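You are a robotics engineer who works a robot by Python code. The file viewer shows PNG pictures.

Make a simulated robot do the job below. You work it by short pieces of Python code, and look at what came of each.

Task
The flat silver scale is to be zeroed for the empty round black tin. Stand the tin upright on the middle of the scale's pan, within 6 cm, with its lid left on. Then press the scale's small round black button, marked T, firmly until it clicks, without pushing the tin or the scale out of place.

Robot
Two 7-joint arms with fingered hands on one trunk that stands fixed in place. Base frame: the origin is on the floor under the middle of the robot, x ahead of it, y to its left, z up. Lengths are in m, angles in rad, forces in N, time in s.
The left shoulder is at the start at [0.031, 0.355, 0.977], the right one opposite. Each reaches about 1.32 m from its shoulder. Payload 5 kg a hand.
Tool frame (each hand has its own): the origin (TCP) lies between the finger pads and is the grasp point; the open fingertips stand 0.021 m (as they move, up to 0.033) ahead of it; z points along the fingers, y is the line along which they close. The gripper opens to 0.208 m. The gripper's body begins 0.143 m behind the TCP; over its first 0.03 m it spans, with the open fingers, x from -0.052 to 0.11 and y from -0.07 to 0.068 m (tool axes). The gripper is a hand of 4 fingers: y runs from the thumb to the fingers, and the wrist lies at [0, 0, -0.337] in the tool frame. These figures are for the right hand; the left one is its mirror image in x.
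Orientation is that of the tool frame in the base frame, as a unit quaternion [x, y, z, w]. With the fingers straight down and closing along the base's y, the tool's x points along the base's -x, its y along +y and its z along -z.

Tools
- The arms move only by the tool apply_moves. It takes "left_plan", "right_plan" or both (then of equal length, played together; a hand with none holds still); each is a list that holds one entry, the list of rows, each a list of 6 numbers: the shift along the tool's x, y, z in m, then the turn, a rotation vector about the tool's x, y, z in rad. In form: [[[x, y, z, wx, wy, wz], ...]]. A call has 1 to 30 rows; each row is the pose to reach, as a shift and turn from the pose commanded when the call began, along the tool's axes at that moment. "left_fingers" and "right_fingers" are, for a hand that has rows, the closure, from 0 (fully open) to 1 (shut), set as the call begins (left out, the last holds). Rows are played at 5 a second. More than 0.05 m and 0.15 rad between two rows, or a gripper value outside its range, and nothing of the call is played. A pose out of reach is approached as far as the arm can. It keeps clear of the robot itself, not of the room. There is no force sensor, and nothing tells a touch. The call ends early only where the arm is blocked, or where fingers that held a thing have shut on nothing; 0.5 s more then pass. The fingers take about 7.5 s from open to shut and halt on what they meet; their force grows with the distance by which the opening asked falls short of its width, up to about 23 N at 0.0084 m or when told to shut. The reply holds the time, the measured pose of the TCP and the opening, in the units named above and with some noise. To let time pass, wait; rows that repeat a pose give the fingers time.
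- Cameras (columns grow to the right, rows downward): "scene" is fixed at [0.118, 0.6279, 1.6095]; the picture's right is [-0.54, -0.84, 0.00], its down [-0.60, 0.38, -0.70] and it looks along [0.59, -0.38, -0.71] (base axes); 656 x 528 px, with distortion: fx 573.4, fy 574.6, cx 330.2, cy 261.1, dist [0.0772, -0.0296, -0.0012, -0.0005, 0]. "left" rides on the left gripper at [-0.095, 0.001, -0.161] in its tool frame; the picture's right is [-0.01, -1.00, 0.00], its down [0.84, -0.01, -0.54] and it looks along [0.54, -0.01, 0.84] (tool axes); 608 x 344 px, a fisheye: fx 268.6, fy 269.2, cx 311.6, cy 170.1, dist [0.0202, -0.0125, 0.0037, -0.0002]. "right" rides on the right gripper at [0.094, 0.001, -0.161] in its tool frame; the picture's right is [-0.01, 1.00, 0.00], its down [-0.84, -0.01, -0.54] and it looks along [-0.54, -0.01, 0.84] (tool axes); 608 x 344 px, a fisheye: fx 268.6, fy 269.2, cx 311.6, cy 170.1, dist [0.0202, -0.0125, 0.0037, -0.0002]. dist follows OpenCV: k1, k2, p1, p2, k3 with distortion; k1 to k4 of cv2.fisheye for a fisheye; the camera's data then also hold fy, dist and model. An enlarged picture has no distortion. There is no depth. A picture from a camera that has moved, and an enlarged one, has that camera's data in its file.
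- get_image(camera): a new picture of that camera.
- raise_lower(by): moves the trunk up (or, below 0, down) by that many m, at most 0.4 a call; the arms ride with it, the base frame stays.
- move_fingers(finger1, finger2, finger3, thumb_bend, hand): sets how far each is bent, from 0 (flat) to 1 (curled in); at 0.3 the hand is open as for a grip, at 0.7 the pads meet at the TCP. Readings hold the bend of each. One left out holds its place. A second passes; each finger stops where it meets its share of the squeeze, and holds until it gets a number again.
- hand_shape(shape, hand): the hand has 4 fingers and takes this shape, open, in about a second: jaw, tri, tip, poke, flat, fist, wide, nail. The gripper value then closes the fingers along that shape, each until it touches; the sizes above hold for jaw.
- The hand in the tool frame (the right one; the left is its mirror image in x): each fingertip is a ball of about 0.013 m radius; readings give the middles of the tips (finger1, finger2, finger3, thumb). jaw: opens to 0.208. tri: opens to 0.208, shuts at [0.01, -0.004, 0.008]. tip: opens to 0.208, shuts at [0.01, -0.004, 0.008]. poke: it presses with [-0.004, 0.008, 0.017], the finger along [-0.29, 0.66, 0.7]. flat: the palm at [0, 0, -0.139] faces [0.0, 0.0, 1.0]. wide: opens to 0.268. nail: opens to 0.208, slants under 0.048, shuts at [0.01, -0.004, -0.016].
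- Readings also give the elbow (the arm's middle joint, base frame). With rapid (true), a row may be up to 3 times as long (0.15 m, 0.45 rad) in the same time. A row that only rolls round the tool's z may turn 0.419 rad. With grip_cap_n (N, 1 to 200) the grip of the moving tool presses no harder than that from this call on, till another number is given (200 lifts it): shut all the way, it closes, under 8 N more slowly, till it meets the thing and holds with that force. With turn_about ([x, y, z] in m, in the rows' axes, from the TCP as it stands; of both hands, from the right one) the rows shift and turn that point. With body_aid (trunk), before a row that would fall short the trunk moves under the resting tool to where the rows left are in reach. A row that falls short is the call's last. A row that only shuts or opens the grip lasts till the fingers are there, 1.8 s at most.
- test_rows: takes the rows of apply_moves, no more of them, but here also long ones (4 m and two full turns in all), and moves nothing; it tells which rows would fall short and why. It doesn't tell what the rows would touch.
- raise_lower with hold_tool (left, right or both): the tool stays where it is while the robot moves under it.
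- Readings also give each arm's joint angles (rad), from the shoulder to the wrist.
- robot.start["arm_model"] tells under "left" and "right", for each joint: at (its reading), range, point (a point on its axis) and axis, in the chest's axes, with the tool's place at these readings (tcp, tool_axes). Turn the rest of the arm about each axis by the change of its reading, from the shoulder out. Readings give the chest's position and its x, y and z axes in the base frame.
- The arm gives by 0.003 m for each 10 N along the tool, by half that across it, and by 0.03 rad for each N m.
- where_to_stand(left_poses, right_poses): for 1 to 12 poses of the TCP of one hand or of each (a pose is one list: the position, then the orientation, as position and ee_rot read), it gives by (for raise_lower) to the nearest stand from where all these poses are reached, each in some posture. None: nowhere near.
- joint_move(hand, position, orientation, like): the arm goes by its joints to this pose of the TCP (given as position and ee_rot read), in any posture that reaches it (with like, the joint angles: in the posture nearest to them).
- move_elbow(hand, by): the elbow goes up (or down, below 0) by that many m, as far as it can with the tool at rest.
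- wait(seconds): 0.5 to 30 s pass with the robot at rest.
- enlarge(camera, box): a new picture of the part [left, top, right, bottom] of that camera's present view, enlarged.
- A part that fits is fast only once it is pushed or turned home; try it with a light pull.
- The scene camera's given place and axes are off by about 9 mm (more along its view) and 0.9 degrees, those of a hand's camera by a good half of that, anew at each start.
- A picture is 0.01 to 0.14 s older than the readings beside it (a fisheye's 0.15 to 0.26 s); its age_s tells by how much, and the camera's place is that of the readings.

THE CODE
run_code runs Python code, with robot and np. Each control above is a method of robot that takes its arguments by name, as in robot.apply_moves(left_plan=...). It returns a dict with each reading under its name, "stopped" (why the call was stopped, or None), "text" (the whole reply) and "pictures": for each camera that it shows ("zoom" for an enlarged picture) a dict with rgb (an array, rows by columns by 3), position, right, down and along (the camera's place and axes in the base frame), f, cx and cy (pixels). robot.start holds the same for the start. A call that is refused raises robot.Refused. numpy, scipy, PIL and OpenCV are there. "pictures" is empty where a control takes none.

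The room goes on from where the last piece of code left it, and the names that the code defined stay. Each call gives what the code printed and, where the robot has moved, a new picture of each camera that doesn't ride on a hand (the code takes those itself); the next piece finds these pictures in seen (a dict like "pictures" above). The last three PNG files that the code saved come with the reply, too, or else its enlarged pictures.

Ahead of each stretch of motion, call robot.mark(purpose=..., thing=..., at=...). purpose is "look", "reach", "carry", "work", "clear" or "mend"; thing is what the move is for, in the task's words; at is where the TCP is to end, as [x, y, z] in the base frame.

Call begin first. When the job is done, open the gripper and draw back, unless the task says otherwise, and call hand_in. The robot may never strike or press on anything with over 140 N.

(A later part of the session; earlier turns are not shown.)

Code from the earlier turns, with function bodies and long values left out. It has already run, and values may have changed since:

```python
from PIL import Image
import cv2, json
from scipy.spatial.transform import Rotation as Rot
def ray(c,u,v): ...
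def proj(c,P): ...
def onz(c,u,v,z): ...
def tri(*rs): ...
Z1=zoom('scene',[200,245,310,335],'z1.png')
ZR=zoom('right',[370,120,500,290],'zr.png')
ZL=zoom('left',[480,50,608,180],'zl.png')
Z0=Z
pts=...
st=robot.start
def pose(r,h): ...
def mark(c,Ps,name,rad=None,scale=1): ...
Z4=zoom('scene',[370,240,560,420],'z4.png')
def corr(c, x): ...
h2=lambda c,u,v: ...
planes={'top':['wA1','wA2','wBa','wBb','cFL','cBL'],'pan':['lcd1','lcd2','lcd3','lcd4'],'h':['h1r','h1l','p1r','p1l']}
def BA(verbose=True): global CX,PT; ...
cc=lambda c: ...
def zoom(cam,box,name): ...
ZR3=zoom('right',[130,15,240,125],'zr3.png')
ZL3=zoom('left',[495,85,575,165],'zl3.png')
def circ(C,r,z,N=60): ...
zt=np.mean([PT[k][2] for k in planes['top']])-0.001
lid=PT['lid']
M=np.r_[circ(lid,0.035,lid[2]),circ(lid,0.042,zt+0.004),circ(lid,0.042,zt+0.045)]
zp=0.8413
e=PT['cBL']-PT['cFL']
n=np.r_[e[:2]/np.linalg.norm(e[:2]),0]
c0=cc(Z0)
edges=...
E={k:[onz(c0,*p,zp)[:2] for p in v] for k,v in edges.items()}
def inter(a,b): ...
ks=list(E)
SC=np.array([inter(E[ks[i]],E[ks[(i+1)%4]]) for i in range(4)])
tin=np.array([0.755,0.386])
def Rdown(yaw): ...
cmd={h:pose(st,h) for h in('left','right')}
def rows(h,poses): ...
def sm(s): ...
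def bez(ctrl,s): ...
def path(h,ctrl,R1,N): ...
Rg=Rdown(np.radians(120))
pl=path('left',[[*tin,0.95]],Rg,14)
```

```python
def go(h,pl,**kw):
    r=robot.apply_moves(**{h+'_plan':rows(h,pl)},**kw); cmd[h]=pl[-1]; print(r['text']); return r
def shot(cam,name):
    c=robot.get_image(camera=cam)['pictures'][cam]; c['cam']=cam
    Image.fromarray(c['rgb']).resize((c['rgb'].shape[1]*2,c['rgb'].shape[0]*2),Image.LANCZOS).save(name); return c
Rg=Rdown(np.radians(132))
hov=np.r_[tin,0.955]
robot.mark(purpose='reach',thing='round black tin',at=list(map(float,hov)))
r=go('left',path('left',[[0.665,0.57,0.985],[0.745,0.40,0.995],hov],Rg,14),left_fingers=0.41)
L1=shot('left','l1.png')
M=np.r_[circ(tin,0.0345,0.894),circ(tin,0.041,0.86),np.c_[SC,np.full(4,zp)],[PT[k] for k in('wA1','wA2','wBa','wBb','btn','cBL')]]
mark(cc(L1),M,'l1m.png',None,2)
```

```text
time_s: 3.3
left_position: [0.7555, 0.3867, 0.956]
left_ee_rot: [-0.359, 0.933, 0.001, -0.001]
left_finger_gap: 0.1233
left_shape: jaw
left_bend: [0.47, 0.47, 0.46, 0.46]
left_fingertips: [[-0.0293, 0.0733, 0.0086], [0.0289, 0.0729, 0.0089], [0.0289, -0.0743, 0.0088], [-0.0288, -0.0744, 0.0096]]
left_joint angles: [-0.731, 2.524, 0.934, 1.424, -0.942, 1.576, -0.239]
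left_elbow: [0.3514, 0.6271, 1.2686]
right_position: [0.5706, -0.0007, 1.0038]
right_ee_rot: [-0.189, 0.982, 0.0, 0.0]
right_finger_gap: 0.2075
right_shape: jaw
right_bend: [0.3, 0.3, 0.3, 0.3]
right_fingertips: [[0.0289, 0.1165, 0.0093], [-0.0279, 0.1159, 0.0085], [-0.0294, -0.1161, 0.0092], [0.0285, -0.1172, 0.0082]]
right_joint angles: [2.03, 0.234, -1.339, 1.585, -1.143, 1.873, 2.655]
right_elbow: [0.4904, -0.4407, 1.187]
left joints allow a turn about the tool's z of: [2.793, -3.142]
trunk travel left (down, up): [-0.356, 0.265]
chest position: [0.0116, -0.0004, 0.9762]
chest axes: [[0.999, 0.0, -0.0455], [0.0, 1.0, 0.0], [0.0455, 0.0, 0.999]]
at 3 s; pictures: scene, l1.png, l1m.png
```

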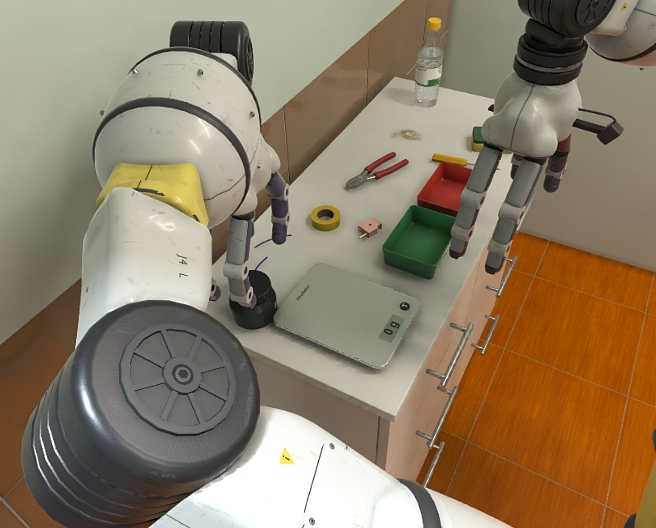

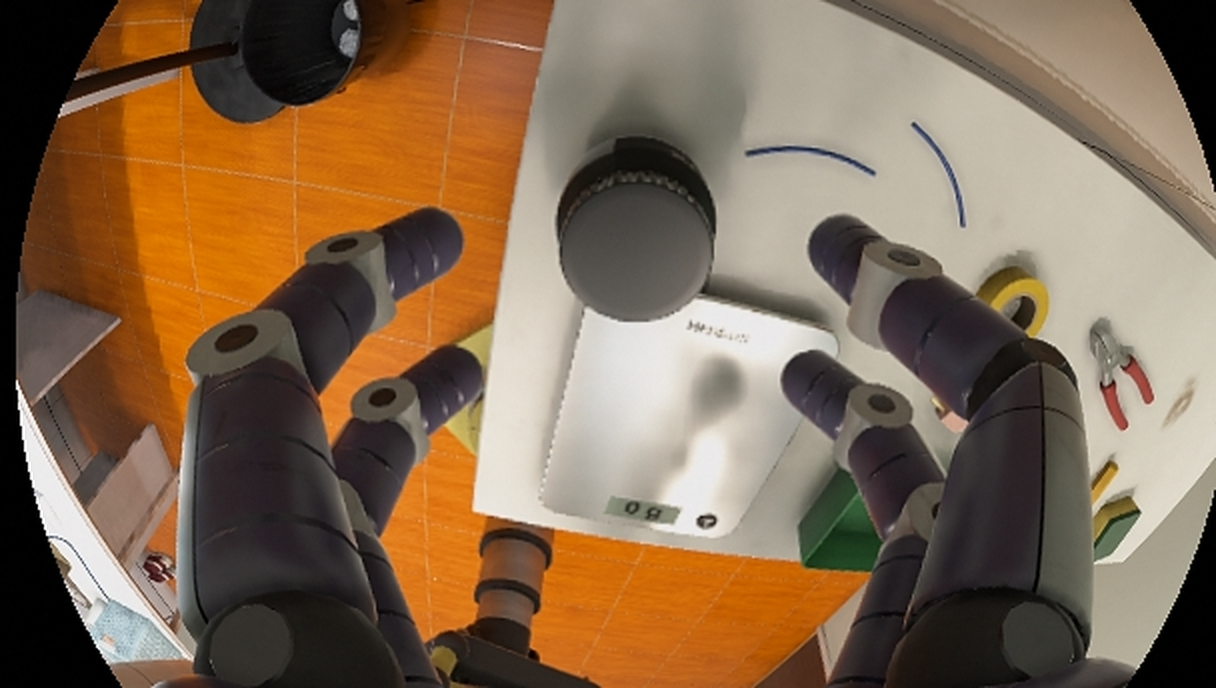

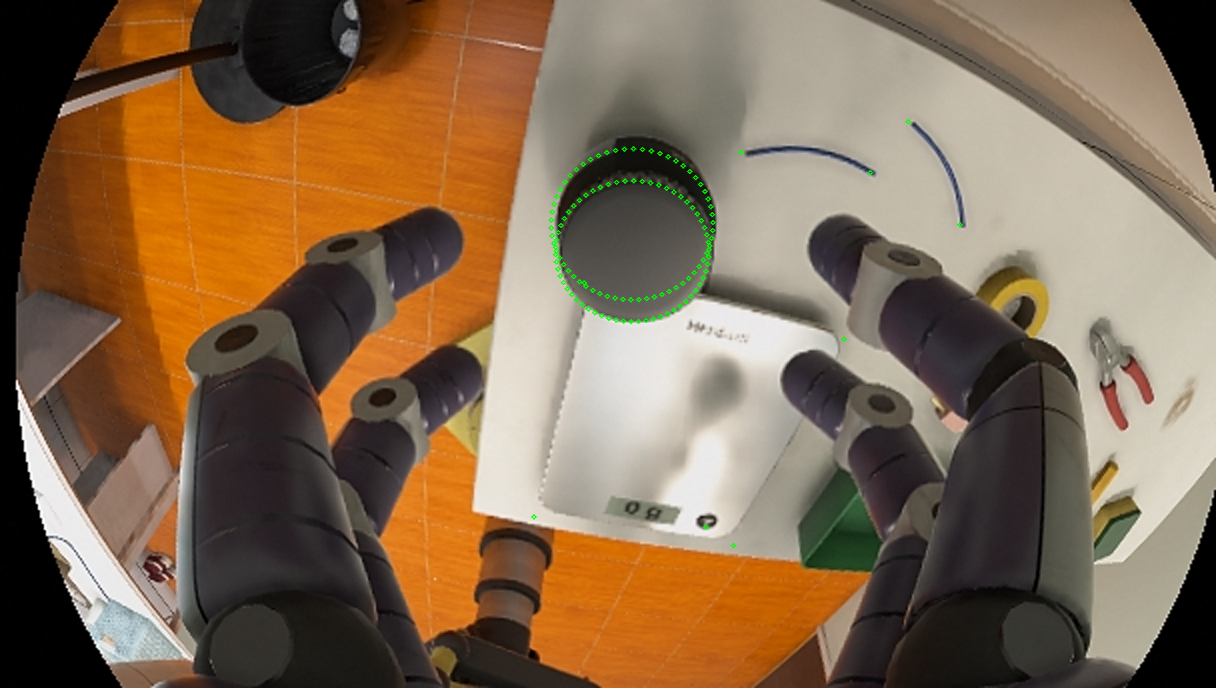

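```python
ZL4=zoom('left',[270,50,490,175],'zl4.png')
ZL5=zoom('left',[228,190,378,300],'zl5.png')
```

```text
at 3 s; pictures: zl4.png, zl5.png
```

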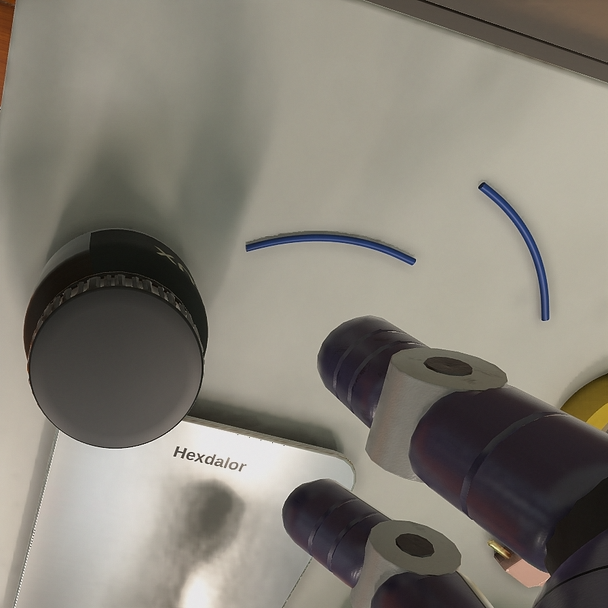

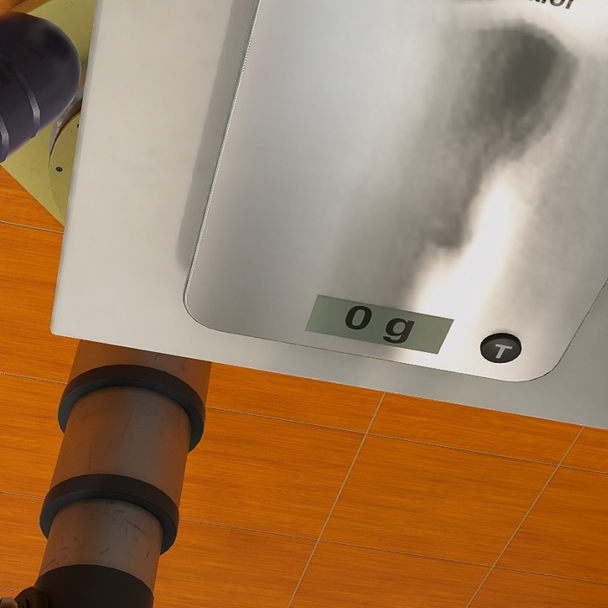

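```python
for k,a in {'wA2':(ZL4,247,247),'wA1':(ZL4,415,261),'wBa':(ZL4,482,185),'wBb':(ZL4,546,320),'lid':(ZL4,116,366),'btn':(ZL5,501.5,349.5),'lcd1':(ZL5,454,319),'lcd2':(ZL5,438,354),'lcd3':(ZL5,305,331),'lcd4':(ZL5,318,294),'cFL':(ZL5,52,332)}.items(): pts[k].append(a)
BA()
```

```text
cost 19.499993942808644 {'scene': array([-0.0022, -0.0012, -0.0022,  0.0129, -0.0009,  0.0113]), 'left': array([-0.0024, -0.0011, -0.003 , -0.0028, -0.0071, -0.004 ]), 'right': array([-0.001 ,  0.0017,  0.0053,  0.0029, -0.0148,  0.0066])}
wA1 [0.8723 0.2963 0.8185] [0.0014 0.0014 0.0018] [0.0009 0.0004 0.0005 0.0009]
wA2 [0.822  0.3598 0.8186] [0.0013 0.0014 0.0018] [0.0007 0.0006 0.0002]
wBa [0.911  0.3038 0.8182] [0.0015 0.0014 0.0019] [0.0004 0.0006 0.0007 0.001 ]
wBb [0.9013 0.2233 0.8187] [0.0015 0.0015 0.0019] [0.0011 0.0005 0.0004 0.0015]
btn [0.6084 0.1622 0.8399] [0.0013 0.0013 0.0017] [0.0003 0.0002 0.0002 0.0001]
lcd1 [0.6071 0.1901 0.8385] [0.0013 0.0014 0.0017] [0.0001 0.0003 0.0002]
lcd2 [0.5862 0.1785 0.8386] [0.0013 0.0014 0.0017] [0.0003 0.0001 0.0002]
lcd3 [0.5579 0.2314 0.8388] [0.0014 0.0014 0.0016] [0.0005 0.0007 0.0003]
lcd4 [0.5794 0.2438 0.8393] [0.0014 0.0015 0.0016] [0.0015 0.0013 0.0005]
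lid [0.758  0.386  0.8945] [0.0013 0.0014 0.0019] [0.0005 0.0003 0.0007]
h1r [ 0.5906 -0.0112  0.6899] [0.0018 0.0019 0.0025] [0. 0.]
h1l [0.5117 0.1369 0.69  ] [0.0017 0.0018 0.0025] [0.0004 0.0004]
p1r [0.6141 0.0236 0.6898] [0.0018 0.0018 0.0025] [0.0002 0.0002]
p1l [0.5536 0.1368 0.6897] [0.0017 0.0018 0.0025] [0.0007 0.0007]
h2r [ 0.5889 -0.012   0.4607] [0.0025 0.0026 0.0053] [0.0002 0.0002]
fl1 [ 0.8039 -0.5129  0.0001] [0.0044 0.0054 0.002 ] [0.0001 0.0001]
cFL [0.4538 0.2992 0.8173] [0.0016 0.0016 0.0017] [0.0019 0.0018 0.0001]
cBL [0.8481 0.5148 0.818 ] [0.0017 0.0016 0.002 ] [0.0008 0.0008]
fl2 [ 0.9871 -0.8546 -0.    ] [0.0055 0.0073 0.002 ] [0.0006 0.0006]
h5l [ 0.7409 -0.2949  0.4606] [0.0041 0.0049 0.0081] [0.0003 0.0003]
h5r [ 0.8204 -0.4439  0.4606] [0.0051 0.0066 0.0082] [0.0005 0.0005]
h6l [ 0.7407 -0.2981  0.2022] [0.0043 0.0053 0.0092] [0.0008 0.0008]
h6r [ 0.8197 -0.4458  0.2022] [0.0051 0.0067 0.0093] [0.0004 0.0004]
at 3 s; pictures: none, as the robot has not moved
```

```python
tin=np.array([0.757,0.385]); gp=np.r_[tin,0.854]
robot.mark(purpose='reach',thing='round black tin',at=list(map(float,gp)))
r=go('left',path('left',[gp],Rg,8))
if not r['stopped']:
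    r=go('left',[cmd['left']],left_fingers=1.0,grip_cap_n=12)
L2=shot('left','l2.png')
Z5=zoom('scene',[180,230,330,350],'z5.png')
```

```text
time_s: 5.4
left_position: [0.756, 0.384, 0.8538]
left_ee_rot: [-0.358, 0.934, 0.001, 0.0]
left_finger_gap: 0.1233
left_shape: jaw
left_bend: [0.47, 0.47, 0.46, 0.46]
left_fingertips: [[-0.0289, 0.0745, 0.0096], [0.0293, 0.0739, 0.0091], [0.0289, -0.0743, 0.0088], [-0.0288, -0.0744, 0.0096]]
left_joint angles: [-0.801, 2.491, 0.887, 1.538, -1.004, 1.428, -0.194]
left_elbow: [0.3639, 0.6422, 1.2393]
right_position: [0.5707, -0.0008, 1.0035]
right_ee_rot: [-0.189, 0.982, 0.0, 0.0]
right_finger_gap: 0.2075
right_shape: jaw
right_bend: [0.3, 0.3, 0.3, 0.3]
right_fingertips: [[0.0289, 0.1165, 0.0093], [-0.0279, 0.1159, 0.0085], [-0.0294, -0.1161, 0.0092], [0.0285, -0.1172, 0.0082]]
right_joint angles: [2.03, 0.236, -1.339, 1.585, -1.145, 1.871, 2.655]
right_elbow: [0.4904, -0.4407, 1.187]
left joints allow a turn about the tool's z of: [2.793, -3.142]
trunk travel left (down, up): [-0.356, 0.265]
chest position: [0.0117, -0.0005, 0.9767]
chest axes: [[0.999, 0.0, -0.0454], [0.0, 1.0, 0.0001], [0.0454, -0.0001, 0.999]]
time_s: 8.4
left_position: [0.756, 0.384, 0.8535]
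left_ee_rot: [-0.358, 0.934, 0.001, 0.0]
left_finger_gap: 0.0551
left_shape: jaw
left_bend: [0.59, 0.6, 0.6, 0.59]
left_fingertips: [[-0.0287, 0.0421, 0.0081], [0.0295, 0.0386, 0.008], [0.0287, -0.038, 0.0084], [-0.0302, -0.0398, 0.008]]
left_joint angles: [-0.801, 2.491, 0.887, 1.538, -1.004, 1.428, -0.194]
left_elbow: [0.3656, 0.6405, 1.2391]
right_position: [0.5707, -0.0008, 1.0036]
right_ee_rot: [-0.189, 0.982, 0.0, 0.0]
right_finger_gap: 0.2075
right_shape: jaw
right_bend: [0.3, 0.3, 0.3, 0.3]
right_fingertips: [[0.0289, 0.1165, 0.0093], [-0.0279, 0.1159, 0.0085], [-0.0294, -0.1161, 0.0092], [0.0285, -0.1172, 0.0082]]
right_joint angles: [2.03, 0.236, -1.339, 1.585, -1.145, 1.871, 2.655]
right_elbow: [0.4904, -0.4407, 1.187]
left joints allow a turn about the tool's z of: [2.793, -3.142]
trunk travel left (down, up): [-0.356, 0.265]
chest position: [0.0116, -0.0004, 0.9766]
chest axes: [[0.999, 0.0, -0.0454], [0.0, 1.0, 0.0], [0.0454, 0.0, 0.999]]
at 8 s; pictures: scene, l2.png, z5.png
```

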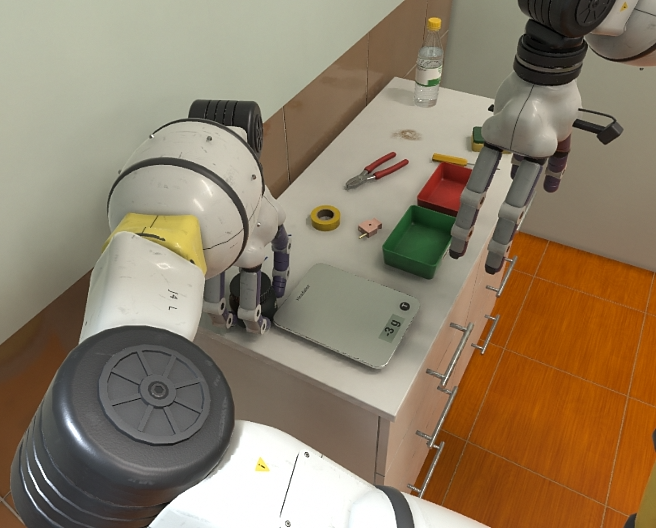

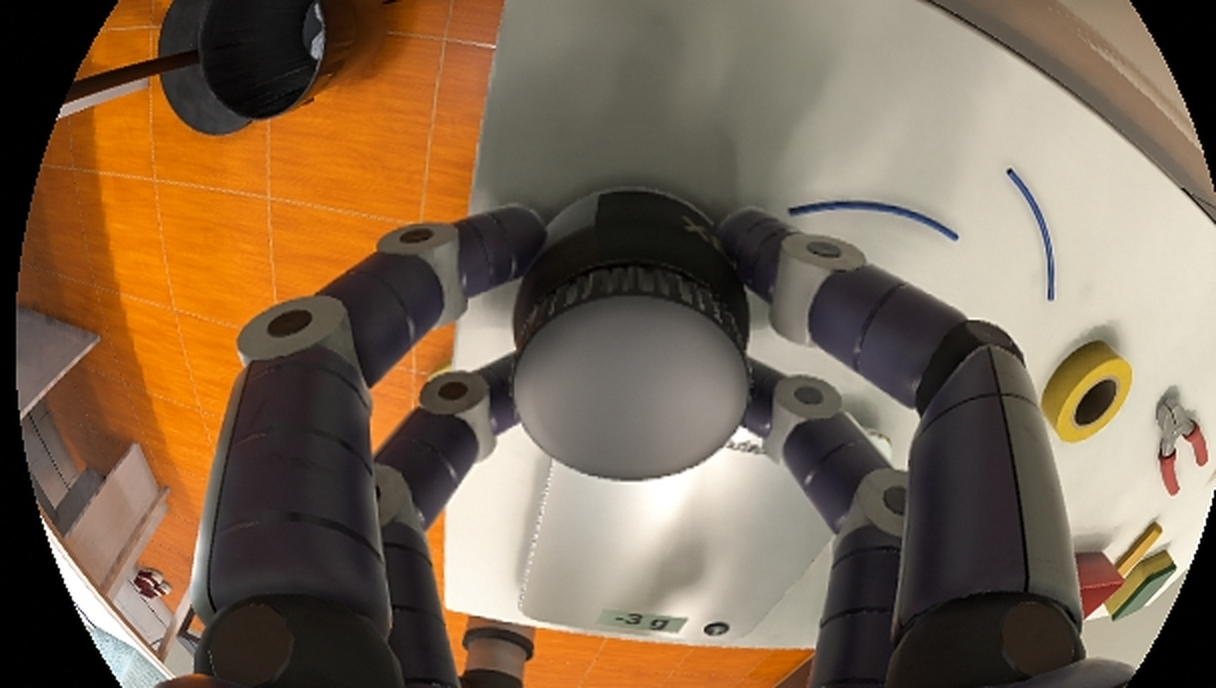

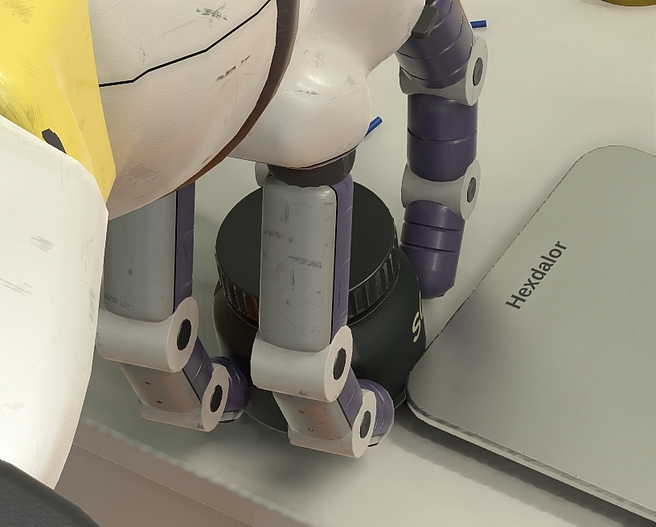

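```python
Z6=zoom('scene',[210,240,440,400],'z6.png')
M=np.r_[circ(PT['lid'],0.0345,0.8945),circ(PT['lid'],0.041,0.822),[PT[k] for k in('wA1','wA2','wBa','wBb','btn','lcd1','lcd2','lcd3','lcd4')]]
mark(cc(L2),M,'l2m.png',None,2); mark(cc(Z5),M,'z5m.png')
```

```text
at 8 s; pictures: z6.png, l2m.png, z5m.png
```

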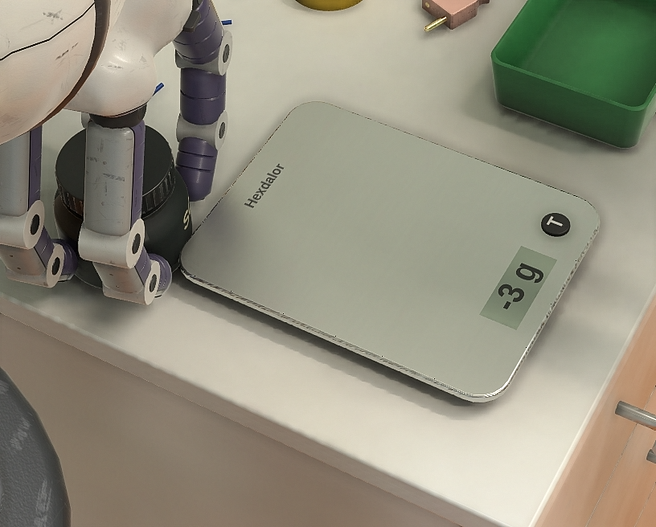

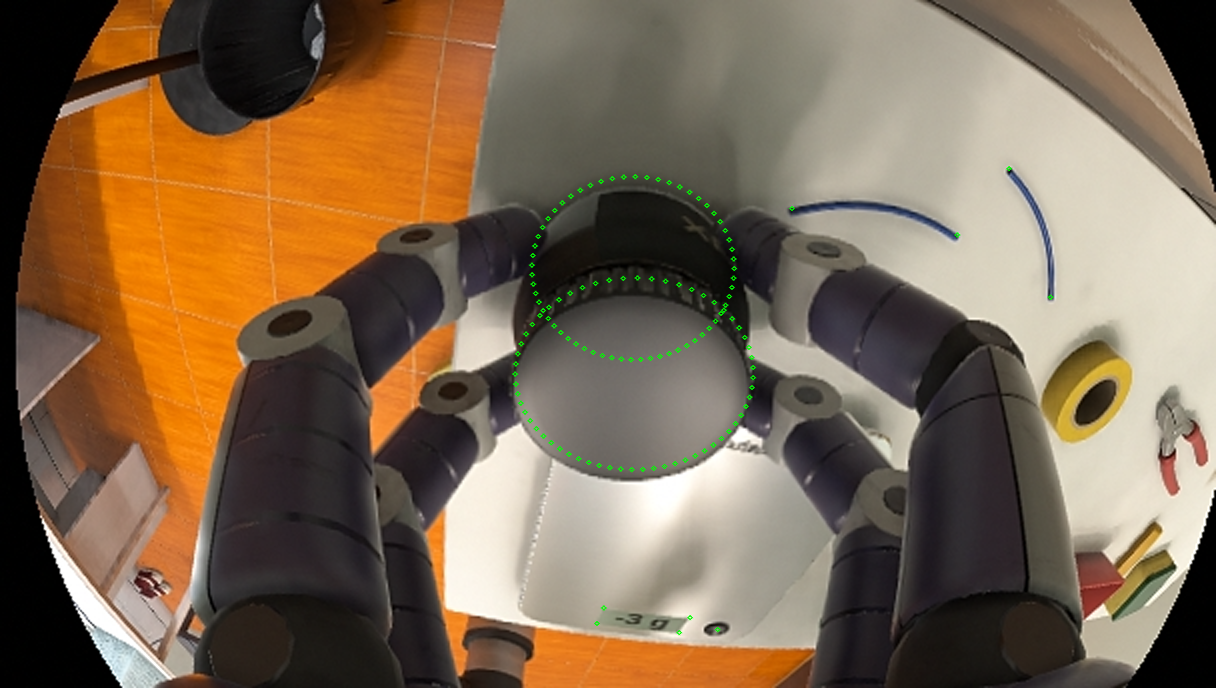

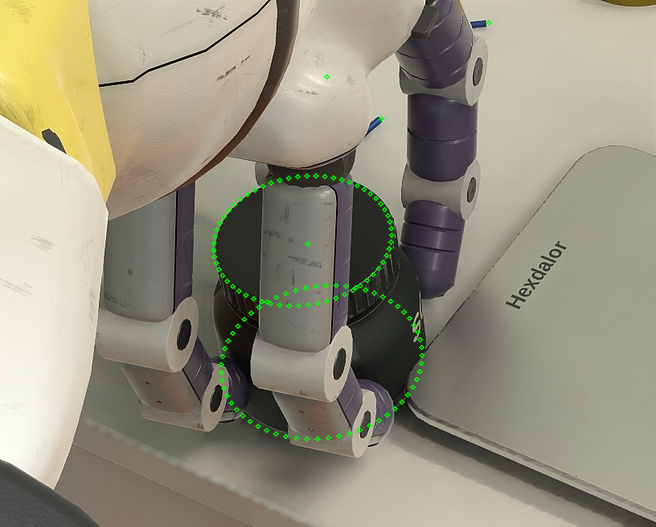

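```python
zp=0.839; c0=cc(Z0)
E={k:[onz(c0,*p,zp)[:2] for p in v] for k,v in edges.items()}
SC=np.array([inter(E[ks[i]],E[ks[(i+1)%4]]) for i in range(4)]); mid=SC.mean(0)
tg=np.r_[mid+0.008*n[:2],0.8755]; up=np.array([0,0,1.])
pl=path('left',[gp+0.05*up+0.010*n,gp+0.085*up+0.01*n,tg+0.07*up,tg+0.04*up,tg],Rg,20)
print(mid,tg); print(np.array([p for p,_ in pl]))
assert all((p-gp)@n>-0.001 or p[2]>gp[2]+0.033 for p,_ in pl[:12])
robot.mark(purpose='carry',thing='round black tin',at=list(map(float,tg)))
r=go('left',pl)
L3=shot('left','l3.png')
Z7=zoom('scene',[260,220,440,380],'z7.png')
ZR4=zoom('right',[370,120,500,290],'zr4.png')
```

```text
[0.6571 0.2508] [0.6641 0.2546 0.8755]
[[0.7573 0.3852 0.8557]
 [0.7581 0.3856 0.8606]
 [0.7591 0.386  0.8684]
 [0.7597 0.3857 0.8788]
 [0.7586 0.3831 0.8909]
 [0.7544 0.3765 0.9029]
 [0.7473 0.3664 0.9126]
 [0.7383 0.3539 0.9195]
 [0.7282 0.3403 0.9242]
 [0.7176 0.326  0.9268]
 [0.7069 0.3117 0.9277]
 [0.6964 0.2976 0.9267]
 [0.6864 0.2843 0.9237]
 [0.6775 0.2724 0.9184]
 [0.6704 0.263  0.9103]
 [0.6661 0.2573 0.9001]
 [0.6645 0.2552 0.8901]
 [0.6641 0.2547 0.8822]
 [0.6641 0.2546 0.8772]
 [0.6641 0.2546 0.8755]]
time_s: 12.7
left_position: [0.664, 0.2545, 0.8749]
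left_ee_rot: [-0.358, 0.934, 0.0, -0.003]
left_finger_gap: 0.0551
left_shape: jaw
left_bend: [0.59, 0.6, 0.6, 0.59]
left_fingertips: [[-0.0287, 0.0421, 0.0081], [0.0295, 0.0386, 0.008], [0.0287, -0.038, 0.0084], [-0.0302, -0.0398, 0.008]]
left_joint angles: [-0.805, 2.531, 1.073, 1.756, -1.007, 1.447, 0.12]
left_elbow: [0.3694, 0.623, 1.2528]
right_position: [0.5706, -0.0007, 1.0036]
right_ee_rot: [-0.189, 0.982, 0.0, 0.0]
right_finger_gap: 0.2075
right_shape: jaw
right_bend: [0.3, 0.3, 0.3, 0.3]
right_fingertips: [[0.0289, 0.1165, 0.0093], [-0.0279, 0.1159, 0.0085], [-0.0294, -0.1161, 0.0092], [0.0285, -0.1172, 0.0082]]
right_joint angles: [2.03, 0.236, -1.339, 1.585, -1.145, 1.871, 2.655]
right_elbow: [0.4904, -0.4407, 1.187]
left joints allow a turn about the tool's z of: [3.142, -2.793]
trunk travel left (down, up): [-0.356, 0.265]
chest position: [0.0116, -0.0003, 0.9766]
chest axes: [[0.999, 0.0, -0.0453], [0.0, 1.0, -0.0001], [0.0453, 0.0001, 0.999]]
at 13 s; pictures: scene, l3.png, z7.png, zr4.png
```

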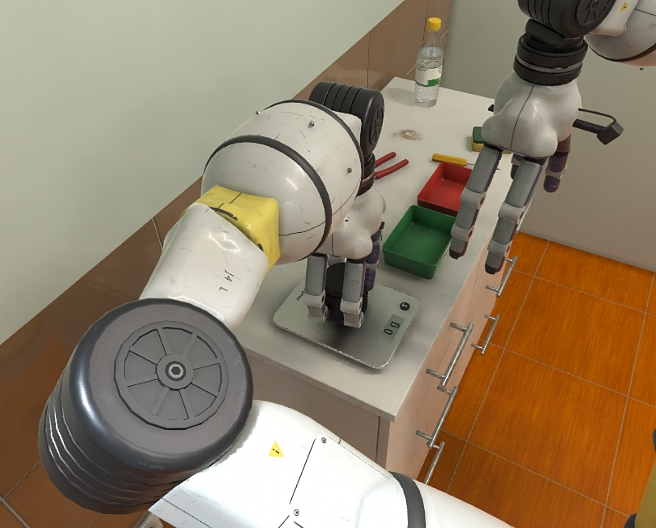

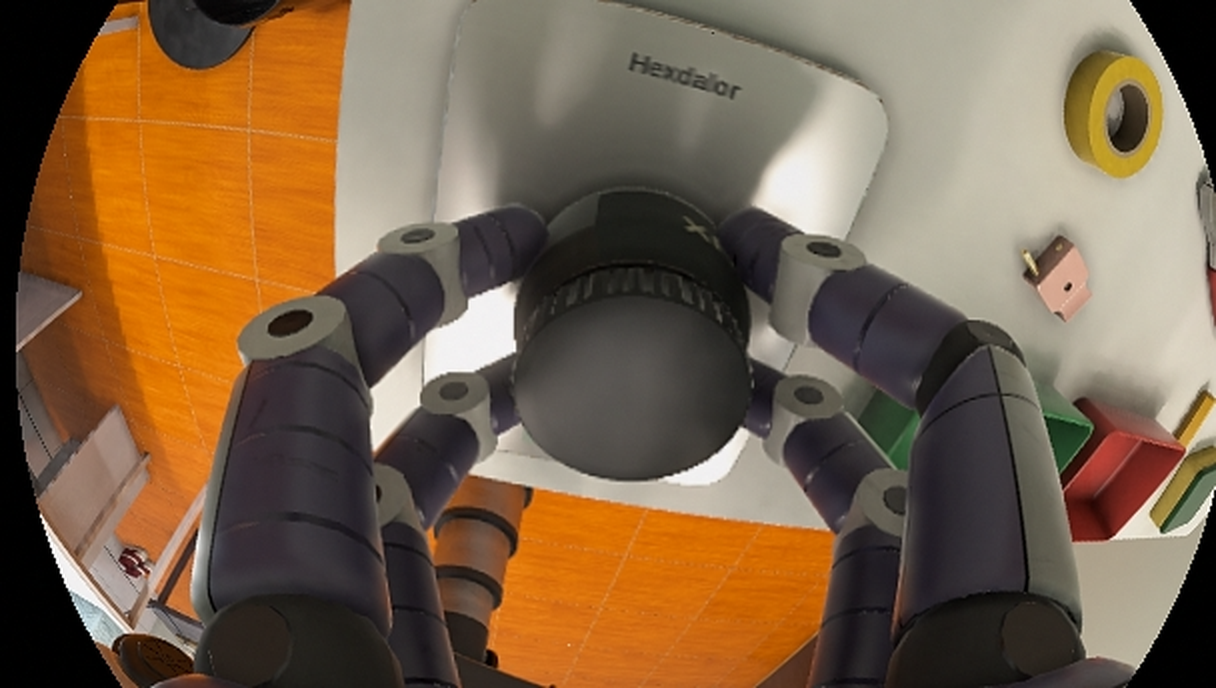

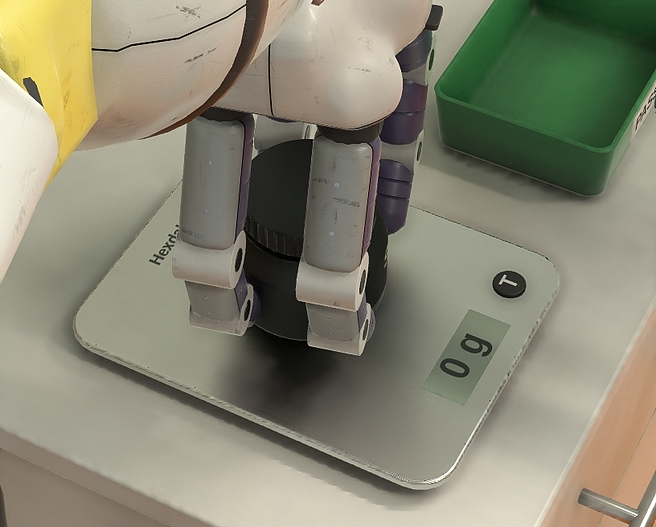

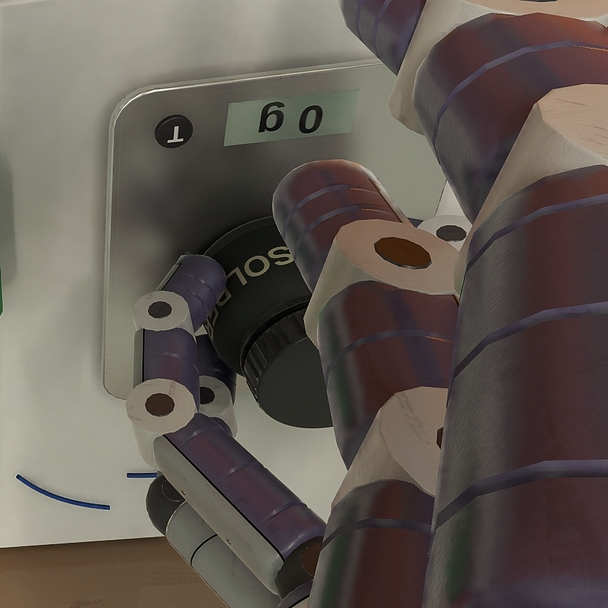

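```python
ZL6=zoom('left',[300,0,390,80],'zl6.png')
def crop(c,box,name,k=6):
    Image.fromarray(c['rgb']).crop(box).resize(((box[2]-box[0])*k,(box[3]-box[1])*k),Image.BICUBIC).save(name)
crop(ZL4,(160,430,260,490),'a.png',8); crop(ZR,(195,345,295,395),'b.png',8)
```

```text
at 13 s; pictures: zl6.png, a.png, b.png
```

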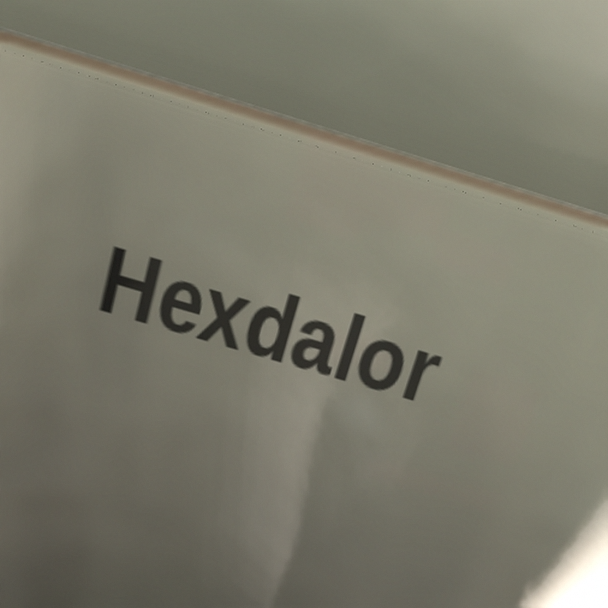

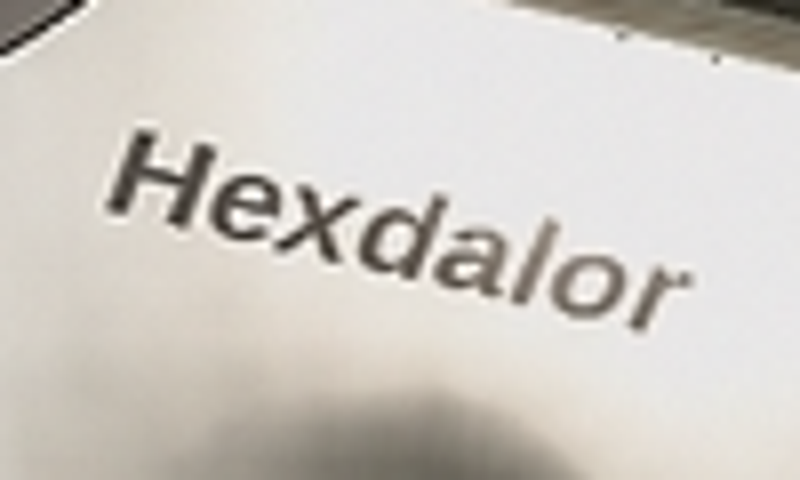

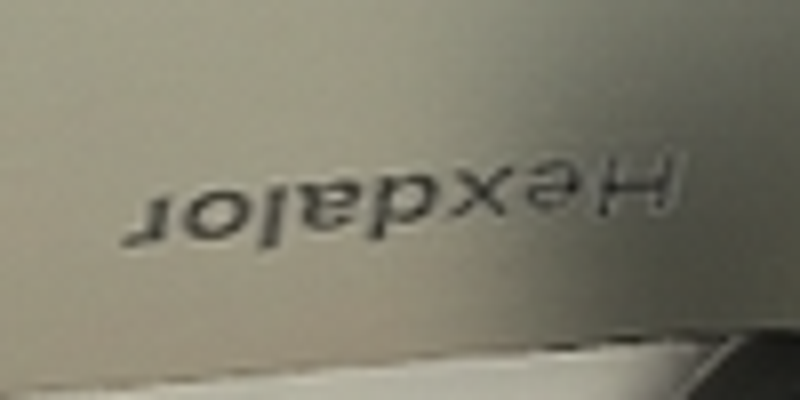

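```python
cr=lambda c,x0,y0,u,v,k=8:(c,x0+(u+.5)/k-.5,y0+(v+.5)/k-.5)
pts['H']=[(ZL6,130,285),cr(ZL4,160,430,160,178),cr(ZR,195,345,638,184),(Z1,583,311)]
pts['o']=[(ZL6,382,365),cr(ZL4,160,430,590,286),cr(ZR,195,345,217,213),(Z1,635,249)]
planes['pan']+=['H','o']
for k,a in {'wA2':(790,212),'wA1':(958,238),'wBa':(1010,170),'wBb':(1051,300),'btn':(716,629)}.items(): pts[k].append(h2(L2,*a))
BA()
Z7=zoom('scene',[300,270,410,360],'z7.png')
```

```text
cost 24.30119518946914 {'scene': array([-0.0012, -0.0008, -0.0031,  0.0135, -0.002 ,  0.0119]), 'left': array([-0.0026, -0.0026, -0.0035, -0.0071, -0.0064, -0.0022]), 'right': array([-0.0011,  0.0014,  0.0044,  0.0017, -0.014 ,  0.0063])}
wA1 [0.8719 0.2964 0.8198] [0.0013 0.0014 0.0017] [0.0012 0.0005 0.0002 0.0008 0.0009]
wA2 [0.8215 0.3601 0.8198] [0.0012 0.0013 0.0017] [0.0007 0.0007 0.0004 0.0007]
wBa [0.9107 0.3041 0.8194] [0.0014 0.0014 0.0017] [0.0003 0.0007 0.0009 0.0008 0.0005]
wBb [0.9009 0.2235 0.8201] [0.0014 0.0014 0.0017] [0.0014 0.0006 0.0006 0.0011 0.001 ]
btn [0.6079 0.1625 0.8407] [0.0012 0.0012 0.0016] [0.0004 0.0002 0.0001 0.0004 0.0007]
lcd1 [0.6068 0.1902 0.8391] [0.0013 0.0013 0.0016] [0.0002 0.0002 0.0001]
lcd2 [0.5858 0.1786 0.8392] [0.0013 0.0014 0.0016] [0.0002 0.0002 0.    ]
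lcd3 [0.5575 0.2315 0.8393] [0.0013 0.0014 0.0016] [0.0005 0.0006 0.0001]
lcd4 [0.5791 0.244  0.8398] [0.0013 0.0014 0.0016] [0.0015 0.0013 0.0007]
lid [0.7583 0.3863 0.8949] [0.0013 0.0014 0.0019] [0.0007 0.0006 0.0011]
h1r [ 0.5905 -0.011   0.6904] [0.0018 0.0018 0.0025] [0. 0.]
h1l [0.5114 0.1372 0.6905] [0.0017 0.0018 0.0024] [0.0003 0.0003]
p1r [0.614  0.0239 0.6903] [0.0018 0.0018 0.0025] [0.0002 0.0002]
p1l [0.5533 0.1371 0.6902] [0.0017 0.0018 0.0024] [0.0007 0.0007]
h2r [ 0.589  -0.0115  0.4612] [0.0024 0.0025 0.0052] [0.0002 0.0002]
fl1 [ 0.8048 -0.5121  0.0001] [0.0043 0.0052 0.002 ] [0.0001 0.0001]
cFL [0.4534 0.2994 0.8182] [0.0015 0.0015 0.0017] [0.0019 0.0019 0.0001]
cBL [0.8475 0.5153 0.8192] [0.0017 0.0016 0.0019] [0.0009 0.0009]
fl2 [ 0.9883 -0.8538 -0.    ] [0.0054 0.007  0.002 ] [0.0005 0.0005]
h5l [ 0.7412 -0.2945  0.461 ] [0.0041 0.0048 0.0081] [0.0003 0.0003]
h5r [ 0.8207 -0.4434  0.461 ] [0.0051 0.0065 0.0081] [0.0005 0.0005]
h6l [ 0.7412 -0.2973  0.2028] [0.0043 0.0052 0.0092] [0.0008 0.0008]
h6r [ 0.8203 -0.4449  0.2028] [0.005  0.0065 0.0092] [0.0003 0.0003]
H [0.7283 0.3095 0.8386] [0.0012 0.0012 0.0016] [0.0007 0.0005 0.0004 0.0007]
o [0.7424 0.2818 0.8385] [0.0012 0.0012 0.0016] [0.0005 0.0001 0.0003 0.0002]
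at 13 s; pictures: z7.png
```

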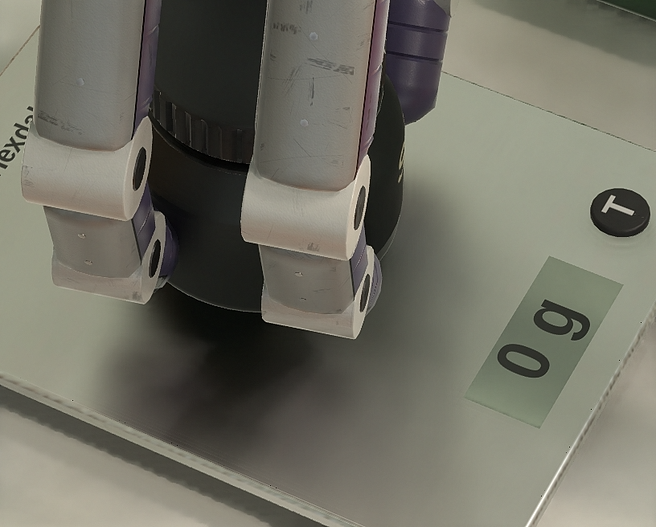

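```python
tg2=tg-0.002*up
robot.mark(purpose='carry',thing='round black tin',at=list(map(float,tg2)))
def go(h,pl,**kw):
    r=robot.apply_moves(**{h+'_plan':rows(h,pl)},**kw); cmd[h]=pl[-1]
    print('\n'.join(l for l in r['text'].split('\n') if not l.startswith(('right' if h=='left' else 'left','chest','trunk'))),r['stopped']); return r
r=go('left',[(tg2,Rg)])
Z7=zoom('scene',[300,270,410,360],'z7.png')
```

```text
time_s: 13.3
left_position: [0.6638, 0.2535, 0.8732]
left_ee_rot: [-0.358, 0.934, 0.0, -0.003]
left_finger_gap: 0.0551
left_shape: jaw
left_bend: [0.59, 0.6, 0.6, 0.59]
left_fingertips: [[-0.0287, 0.0421, 0.0081], [0.0295, 0.0386, 0.008], [0.0287, -0.038, 0.0084], [-0.0302, -0.0398, 0.008]]
left_joint angles: [-0.805, 2.529, 1.072, 1.759, -1.009, 1.443, 0.122]
left_elbow: [0.3706, 0.6241, 1.2491]
left joints allow a turn about the tool's z of: [3.142, -2.793] None
at 13 s; pictures: scene, z7.png
```

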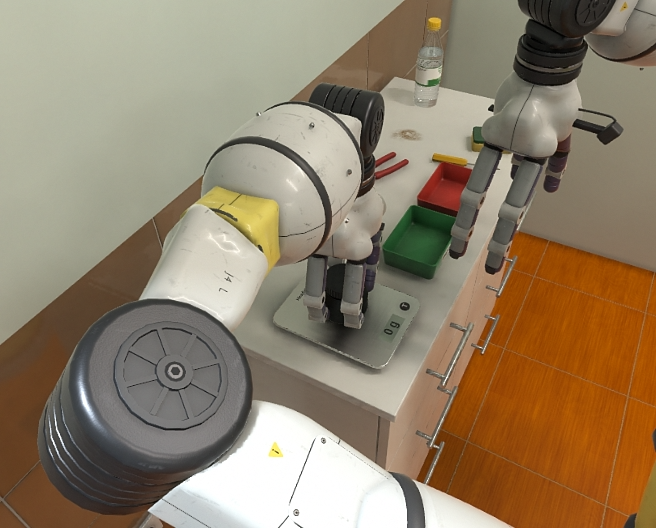

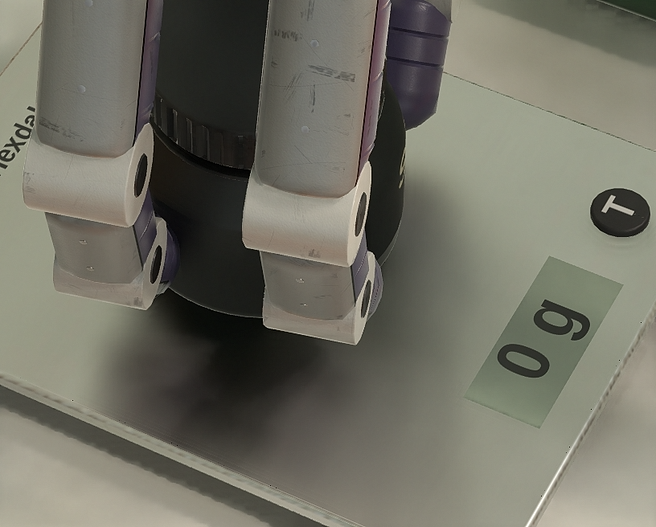

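```python
robot.wait(seconds=0.6)
Z7=zoom('scene',[300,270,410,360],'z7.png')
ZR4=zoom('right',[400,140,470,215],'zr4.png')
```

```text
at 14 s; pictures: scene, z7.png, zr4.png
```

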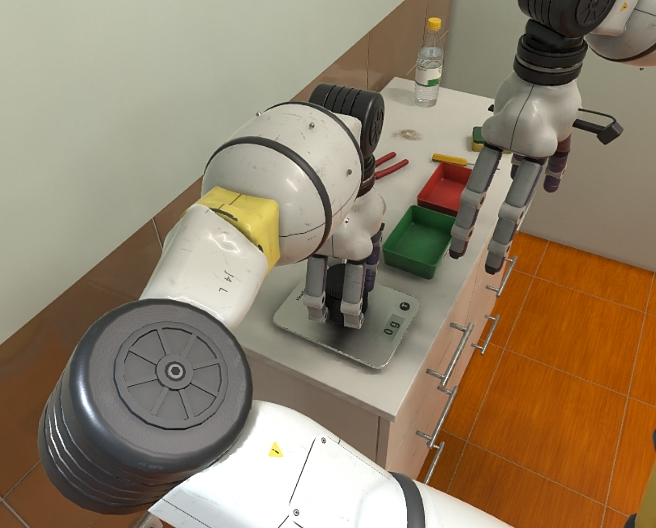

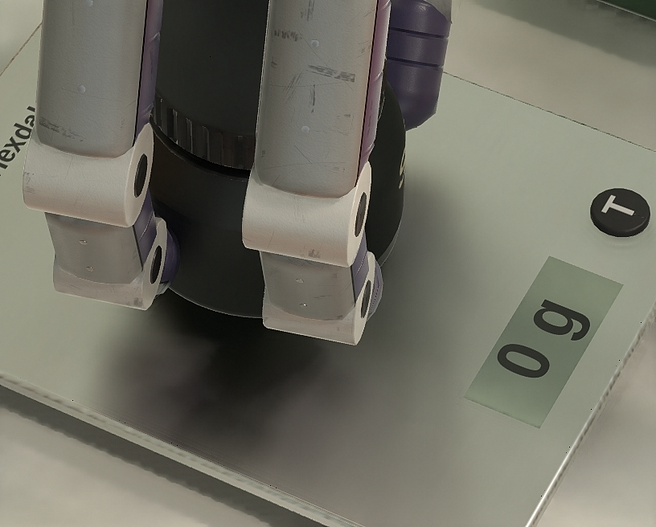

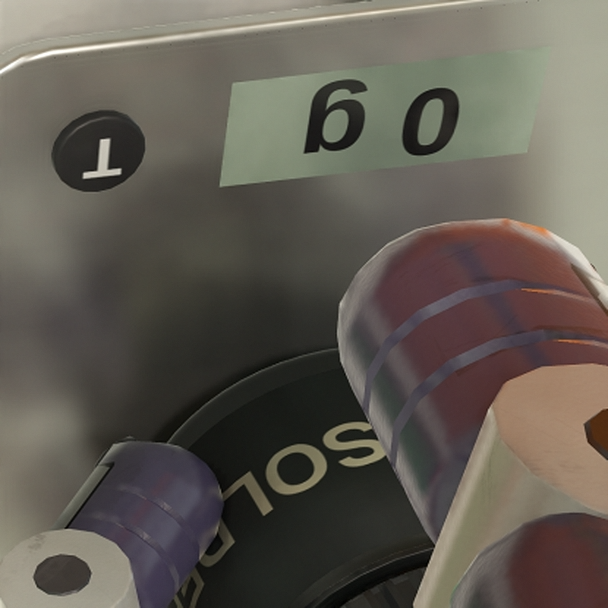

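```python
tg2=tg-0.004*up
robot.mark(purpose='carry',thing='round black tin',at=list(map(float,tg2)))
r=go('left',[(tg2,Rg)])
Z7=zoom('scene',[300,270,410,360],'z7.png')
```

```text
time_s: 14.5
left_position: [0.6633, 0.2546, 0.8713]
left_ee_rot: [-0.358, 0.934, 0.0, -0.003]
left_finger_gap: 0.0554
left_shape: jaw
left_bend: [0.59, 0.6, 0.6, 0.59]
left_fingertips: [[-0.0287, 0.0421, 0.0081], [0.0295, 0.0386, 0.008], [0.0287, -0.038, 0.0084], [-0.0302, -0.0398, 0.008]]
left_joint angles: [-0.805, 2.527, 1.07, 1.763, -1.011, 1.44, 0.124]
left_elbow: [0.3699, 0.6239, 1.2514]
left joints allow a turn about the tool's z of: [3.142, -2.793] None
at 14 s; pictures: scene, z7.png
```

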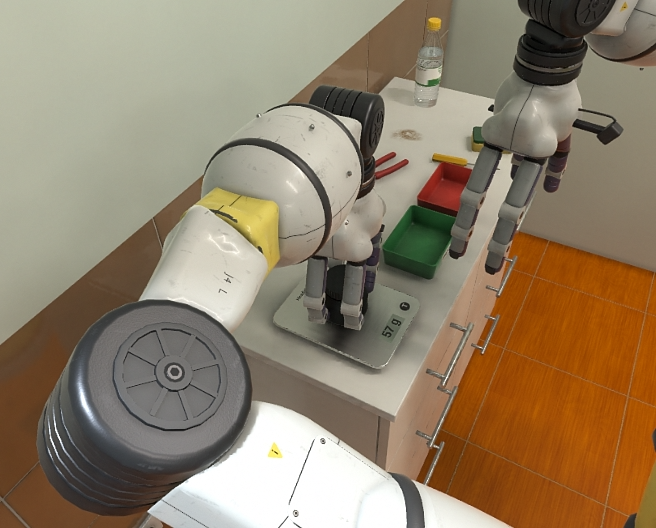

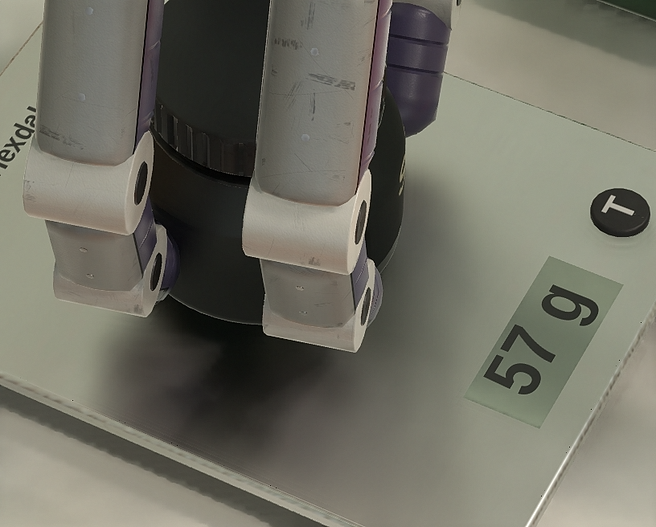

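```python
aw=np.array([0.62,0.46,0.995])
pl=path('left',[tg2+0.10*up,tg2+0.125*up,tg2+0.125*up,aw],Rg,14)
print(np.array([p-tg2 for p,_ in pl]))
tr=robot.test_rows(left_plan=rows('left',pl))['text'];print(tr)
robot.mark(purpose='clear',thing='round black tin',at=list(map(float,aw)))
r=go('left',[cmd['left']],left_fingers=0.38)
if r['left_finger_gap']>0.105 and 'every row' in tr:
    r=go('left',pl)
Z8=zoom('scene',[260,230,440,380],'z8.png')
L4=shot('left','l4.png')
```

```text
[[-0.      0.      0.0046]
 [-0.      0.      0.0173]
 [-0.      0.      0.037 ]
 [-0.0001  0.0003  0.0621]
 [-0.0006  0.0027  0.0911]
 [-0.0044  0.0205  0.1155]
 [-0.0112  0.0524  0.122 ]
 [-0.0182  0.0849  0.1236]
 [-0.0249  0.1161  0.1239]
 [-0.0311  0.1447  0.1239]
 [-0.0363  0.1692  0.1238]
 [-0.0405  0.1884  0.1236]
 [-0.0432  0.2009  0.1235]
 [-0.0441  0.2054  0.1235]]
every row is in reach
left fingertips at the last pose, as now bent (base frame): [[0.613, 0.511, 0.987], [0.572, 0.47, 0.987], [0.623, 0.412, 0.987], [0.669, 0.45, 0.987]]
time_s: 15.8
left_position: [0.6633, 0.2546, 0.8714]
left_ee_rot: [-0.358, 0.934, 0.0, -0.003]
left_finger_gap: 0.1283
left_shape: jaw
left_bend: [0.45, 0.45, 0.45, 0.46]
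left_fingertips: [[-0.0286, 0.0768, 0.0086], [0.0288, 0.0772, 0.0082], [0.0291, -0.0775, 0.0076], [-0.0299, -0.077, 0.0084]]
left_joint angles: [-0.805, 2.527, 1.07, 1.763, -1.011, 1.44, 0.122]
left_elbow: [0.369, 0.6227, 1.2516]
left joints allow a turn about the tool's z of: [3.142, -2.793] None
time_s: 19.0
left_position: [0.6188, 0.46, 0.995]
left_ee_rot: [-0.357, 0.934, -0.002, -0.002]
left_finger_gap: 0.1284
left_shape: jaw
left_bend: [0.45, 0.45, 0.45, 0.46]
left_fingertips: [[-0.0286, 0.0768, 0.0086], [0.0288, 0.0772, 0.0082], [0.0291, -0.0775, 0.0076], [-0.0299, -0.077, 0.0084]]
left_joint angles: [-0.616, 2.227, 1.065, 1.721, -1.016, 1.744, -0.122]
left_elbow: [0.2528, 0.7383, 1.232]
left joints allow a turn about the tool's z of: [2.967, -3.316] None
at 19 s; pictures: scene, z8.png, l4.png
```

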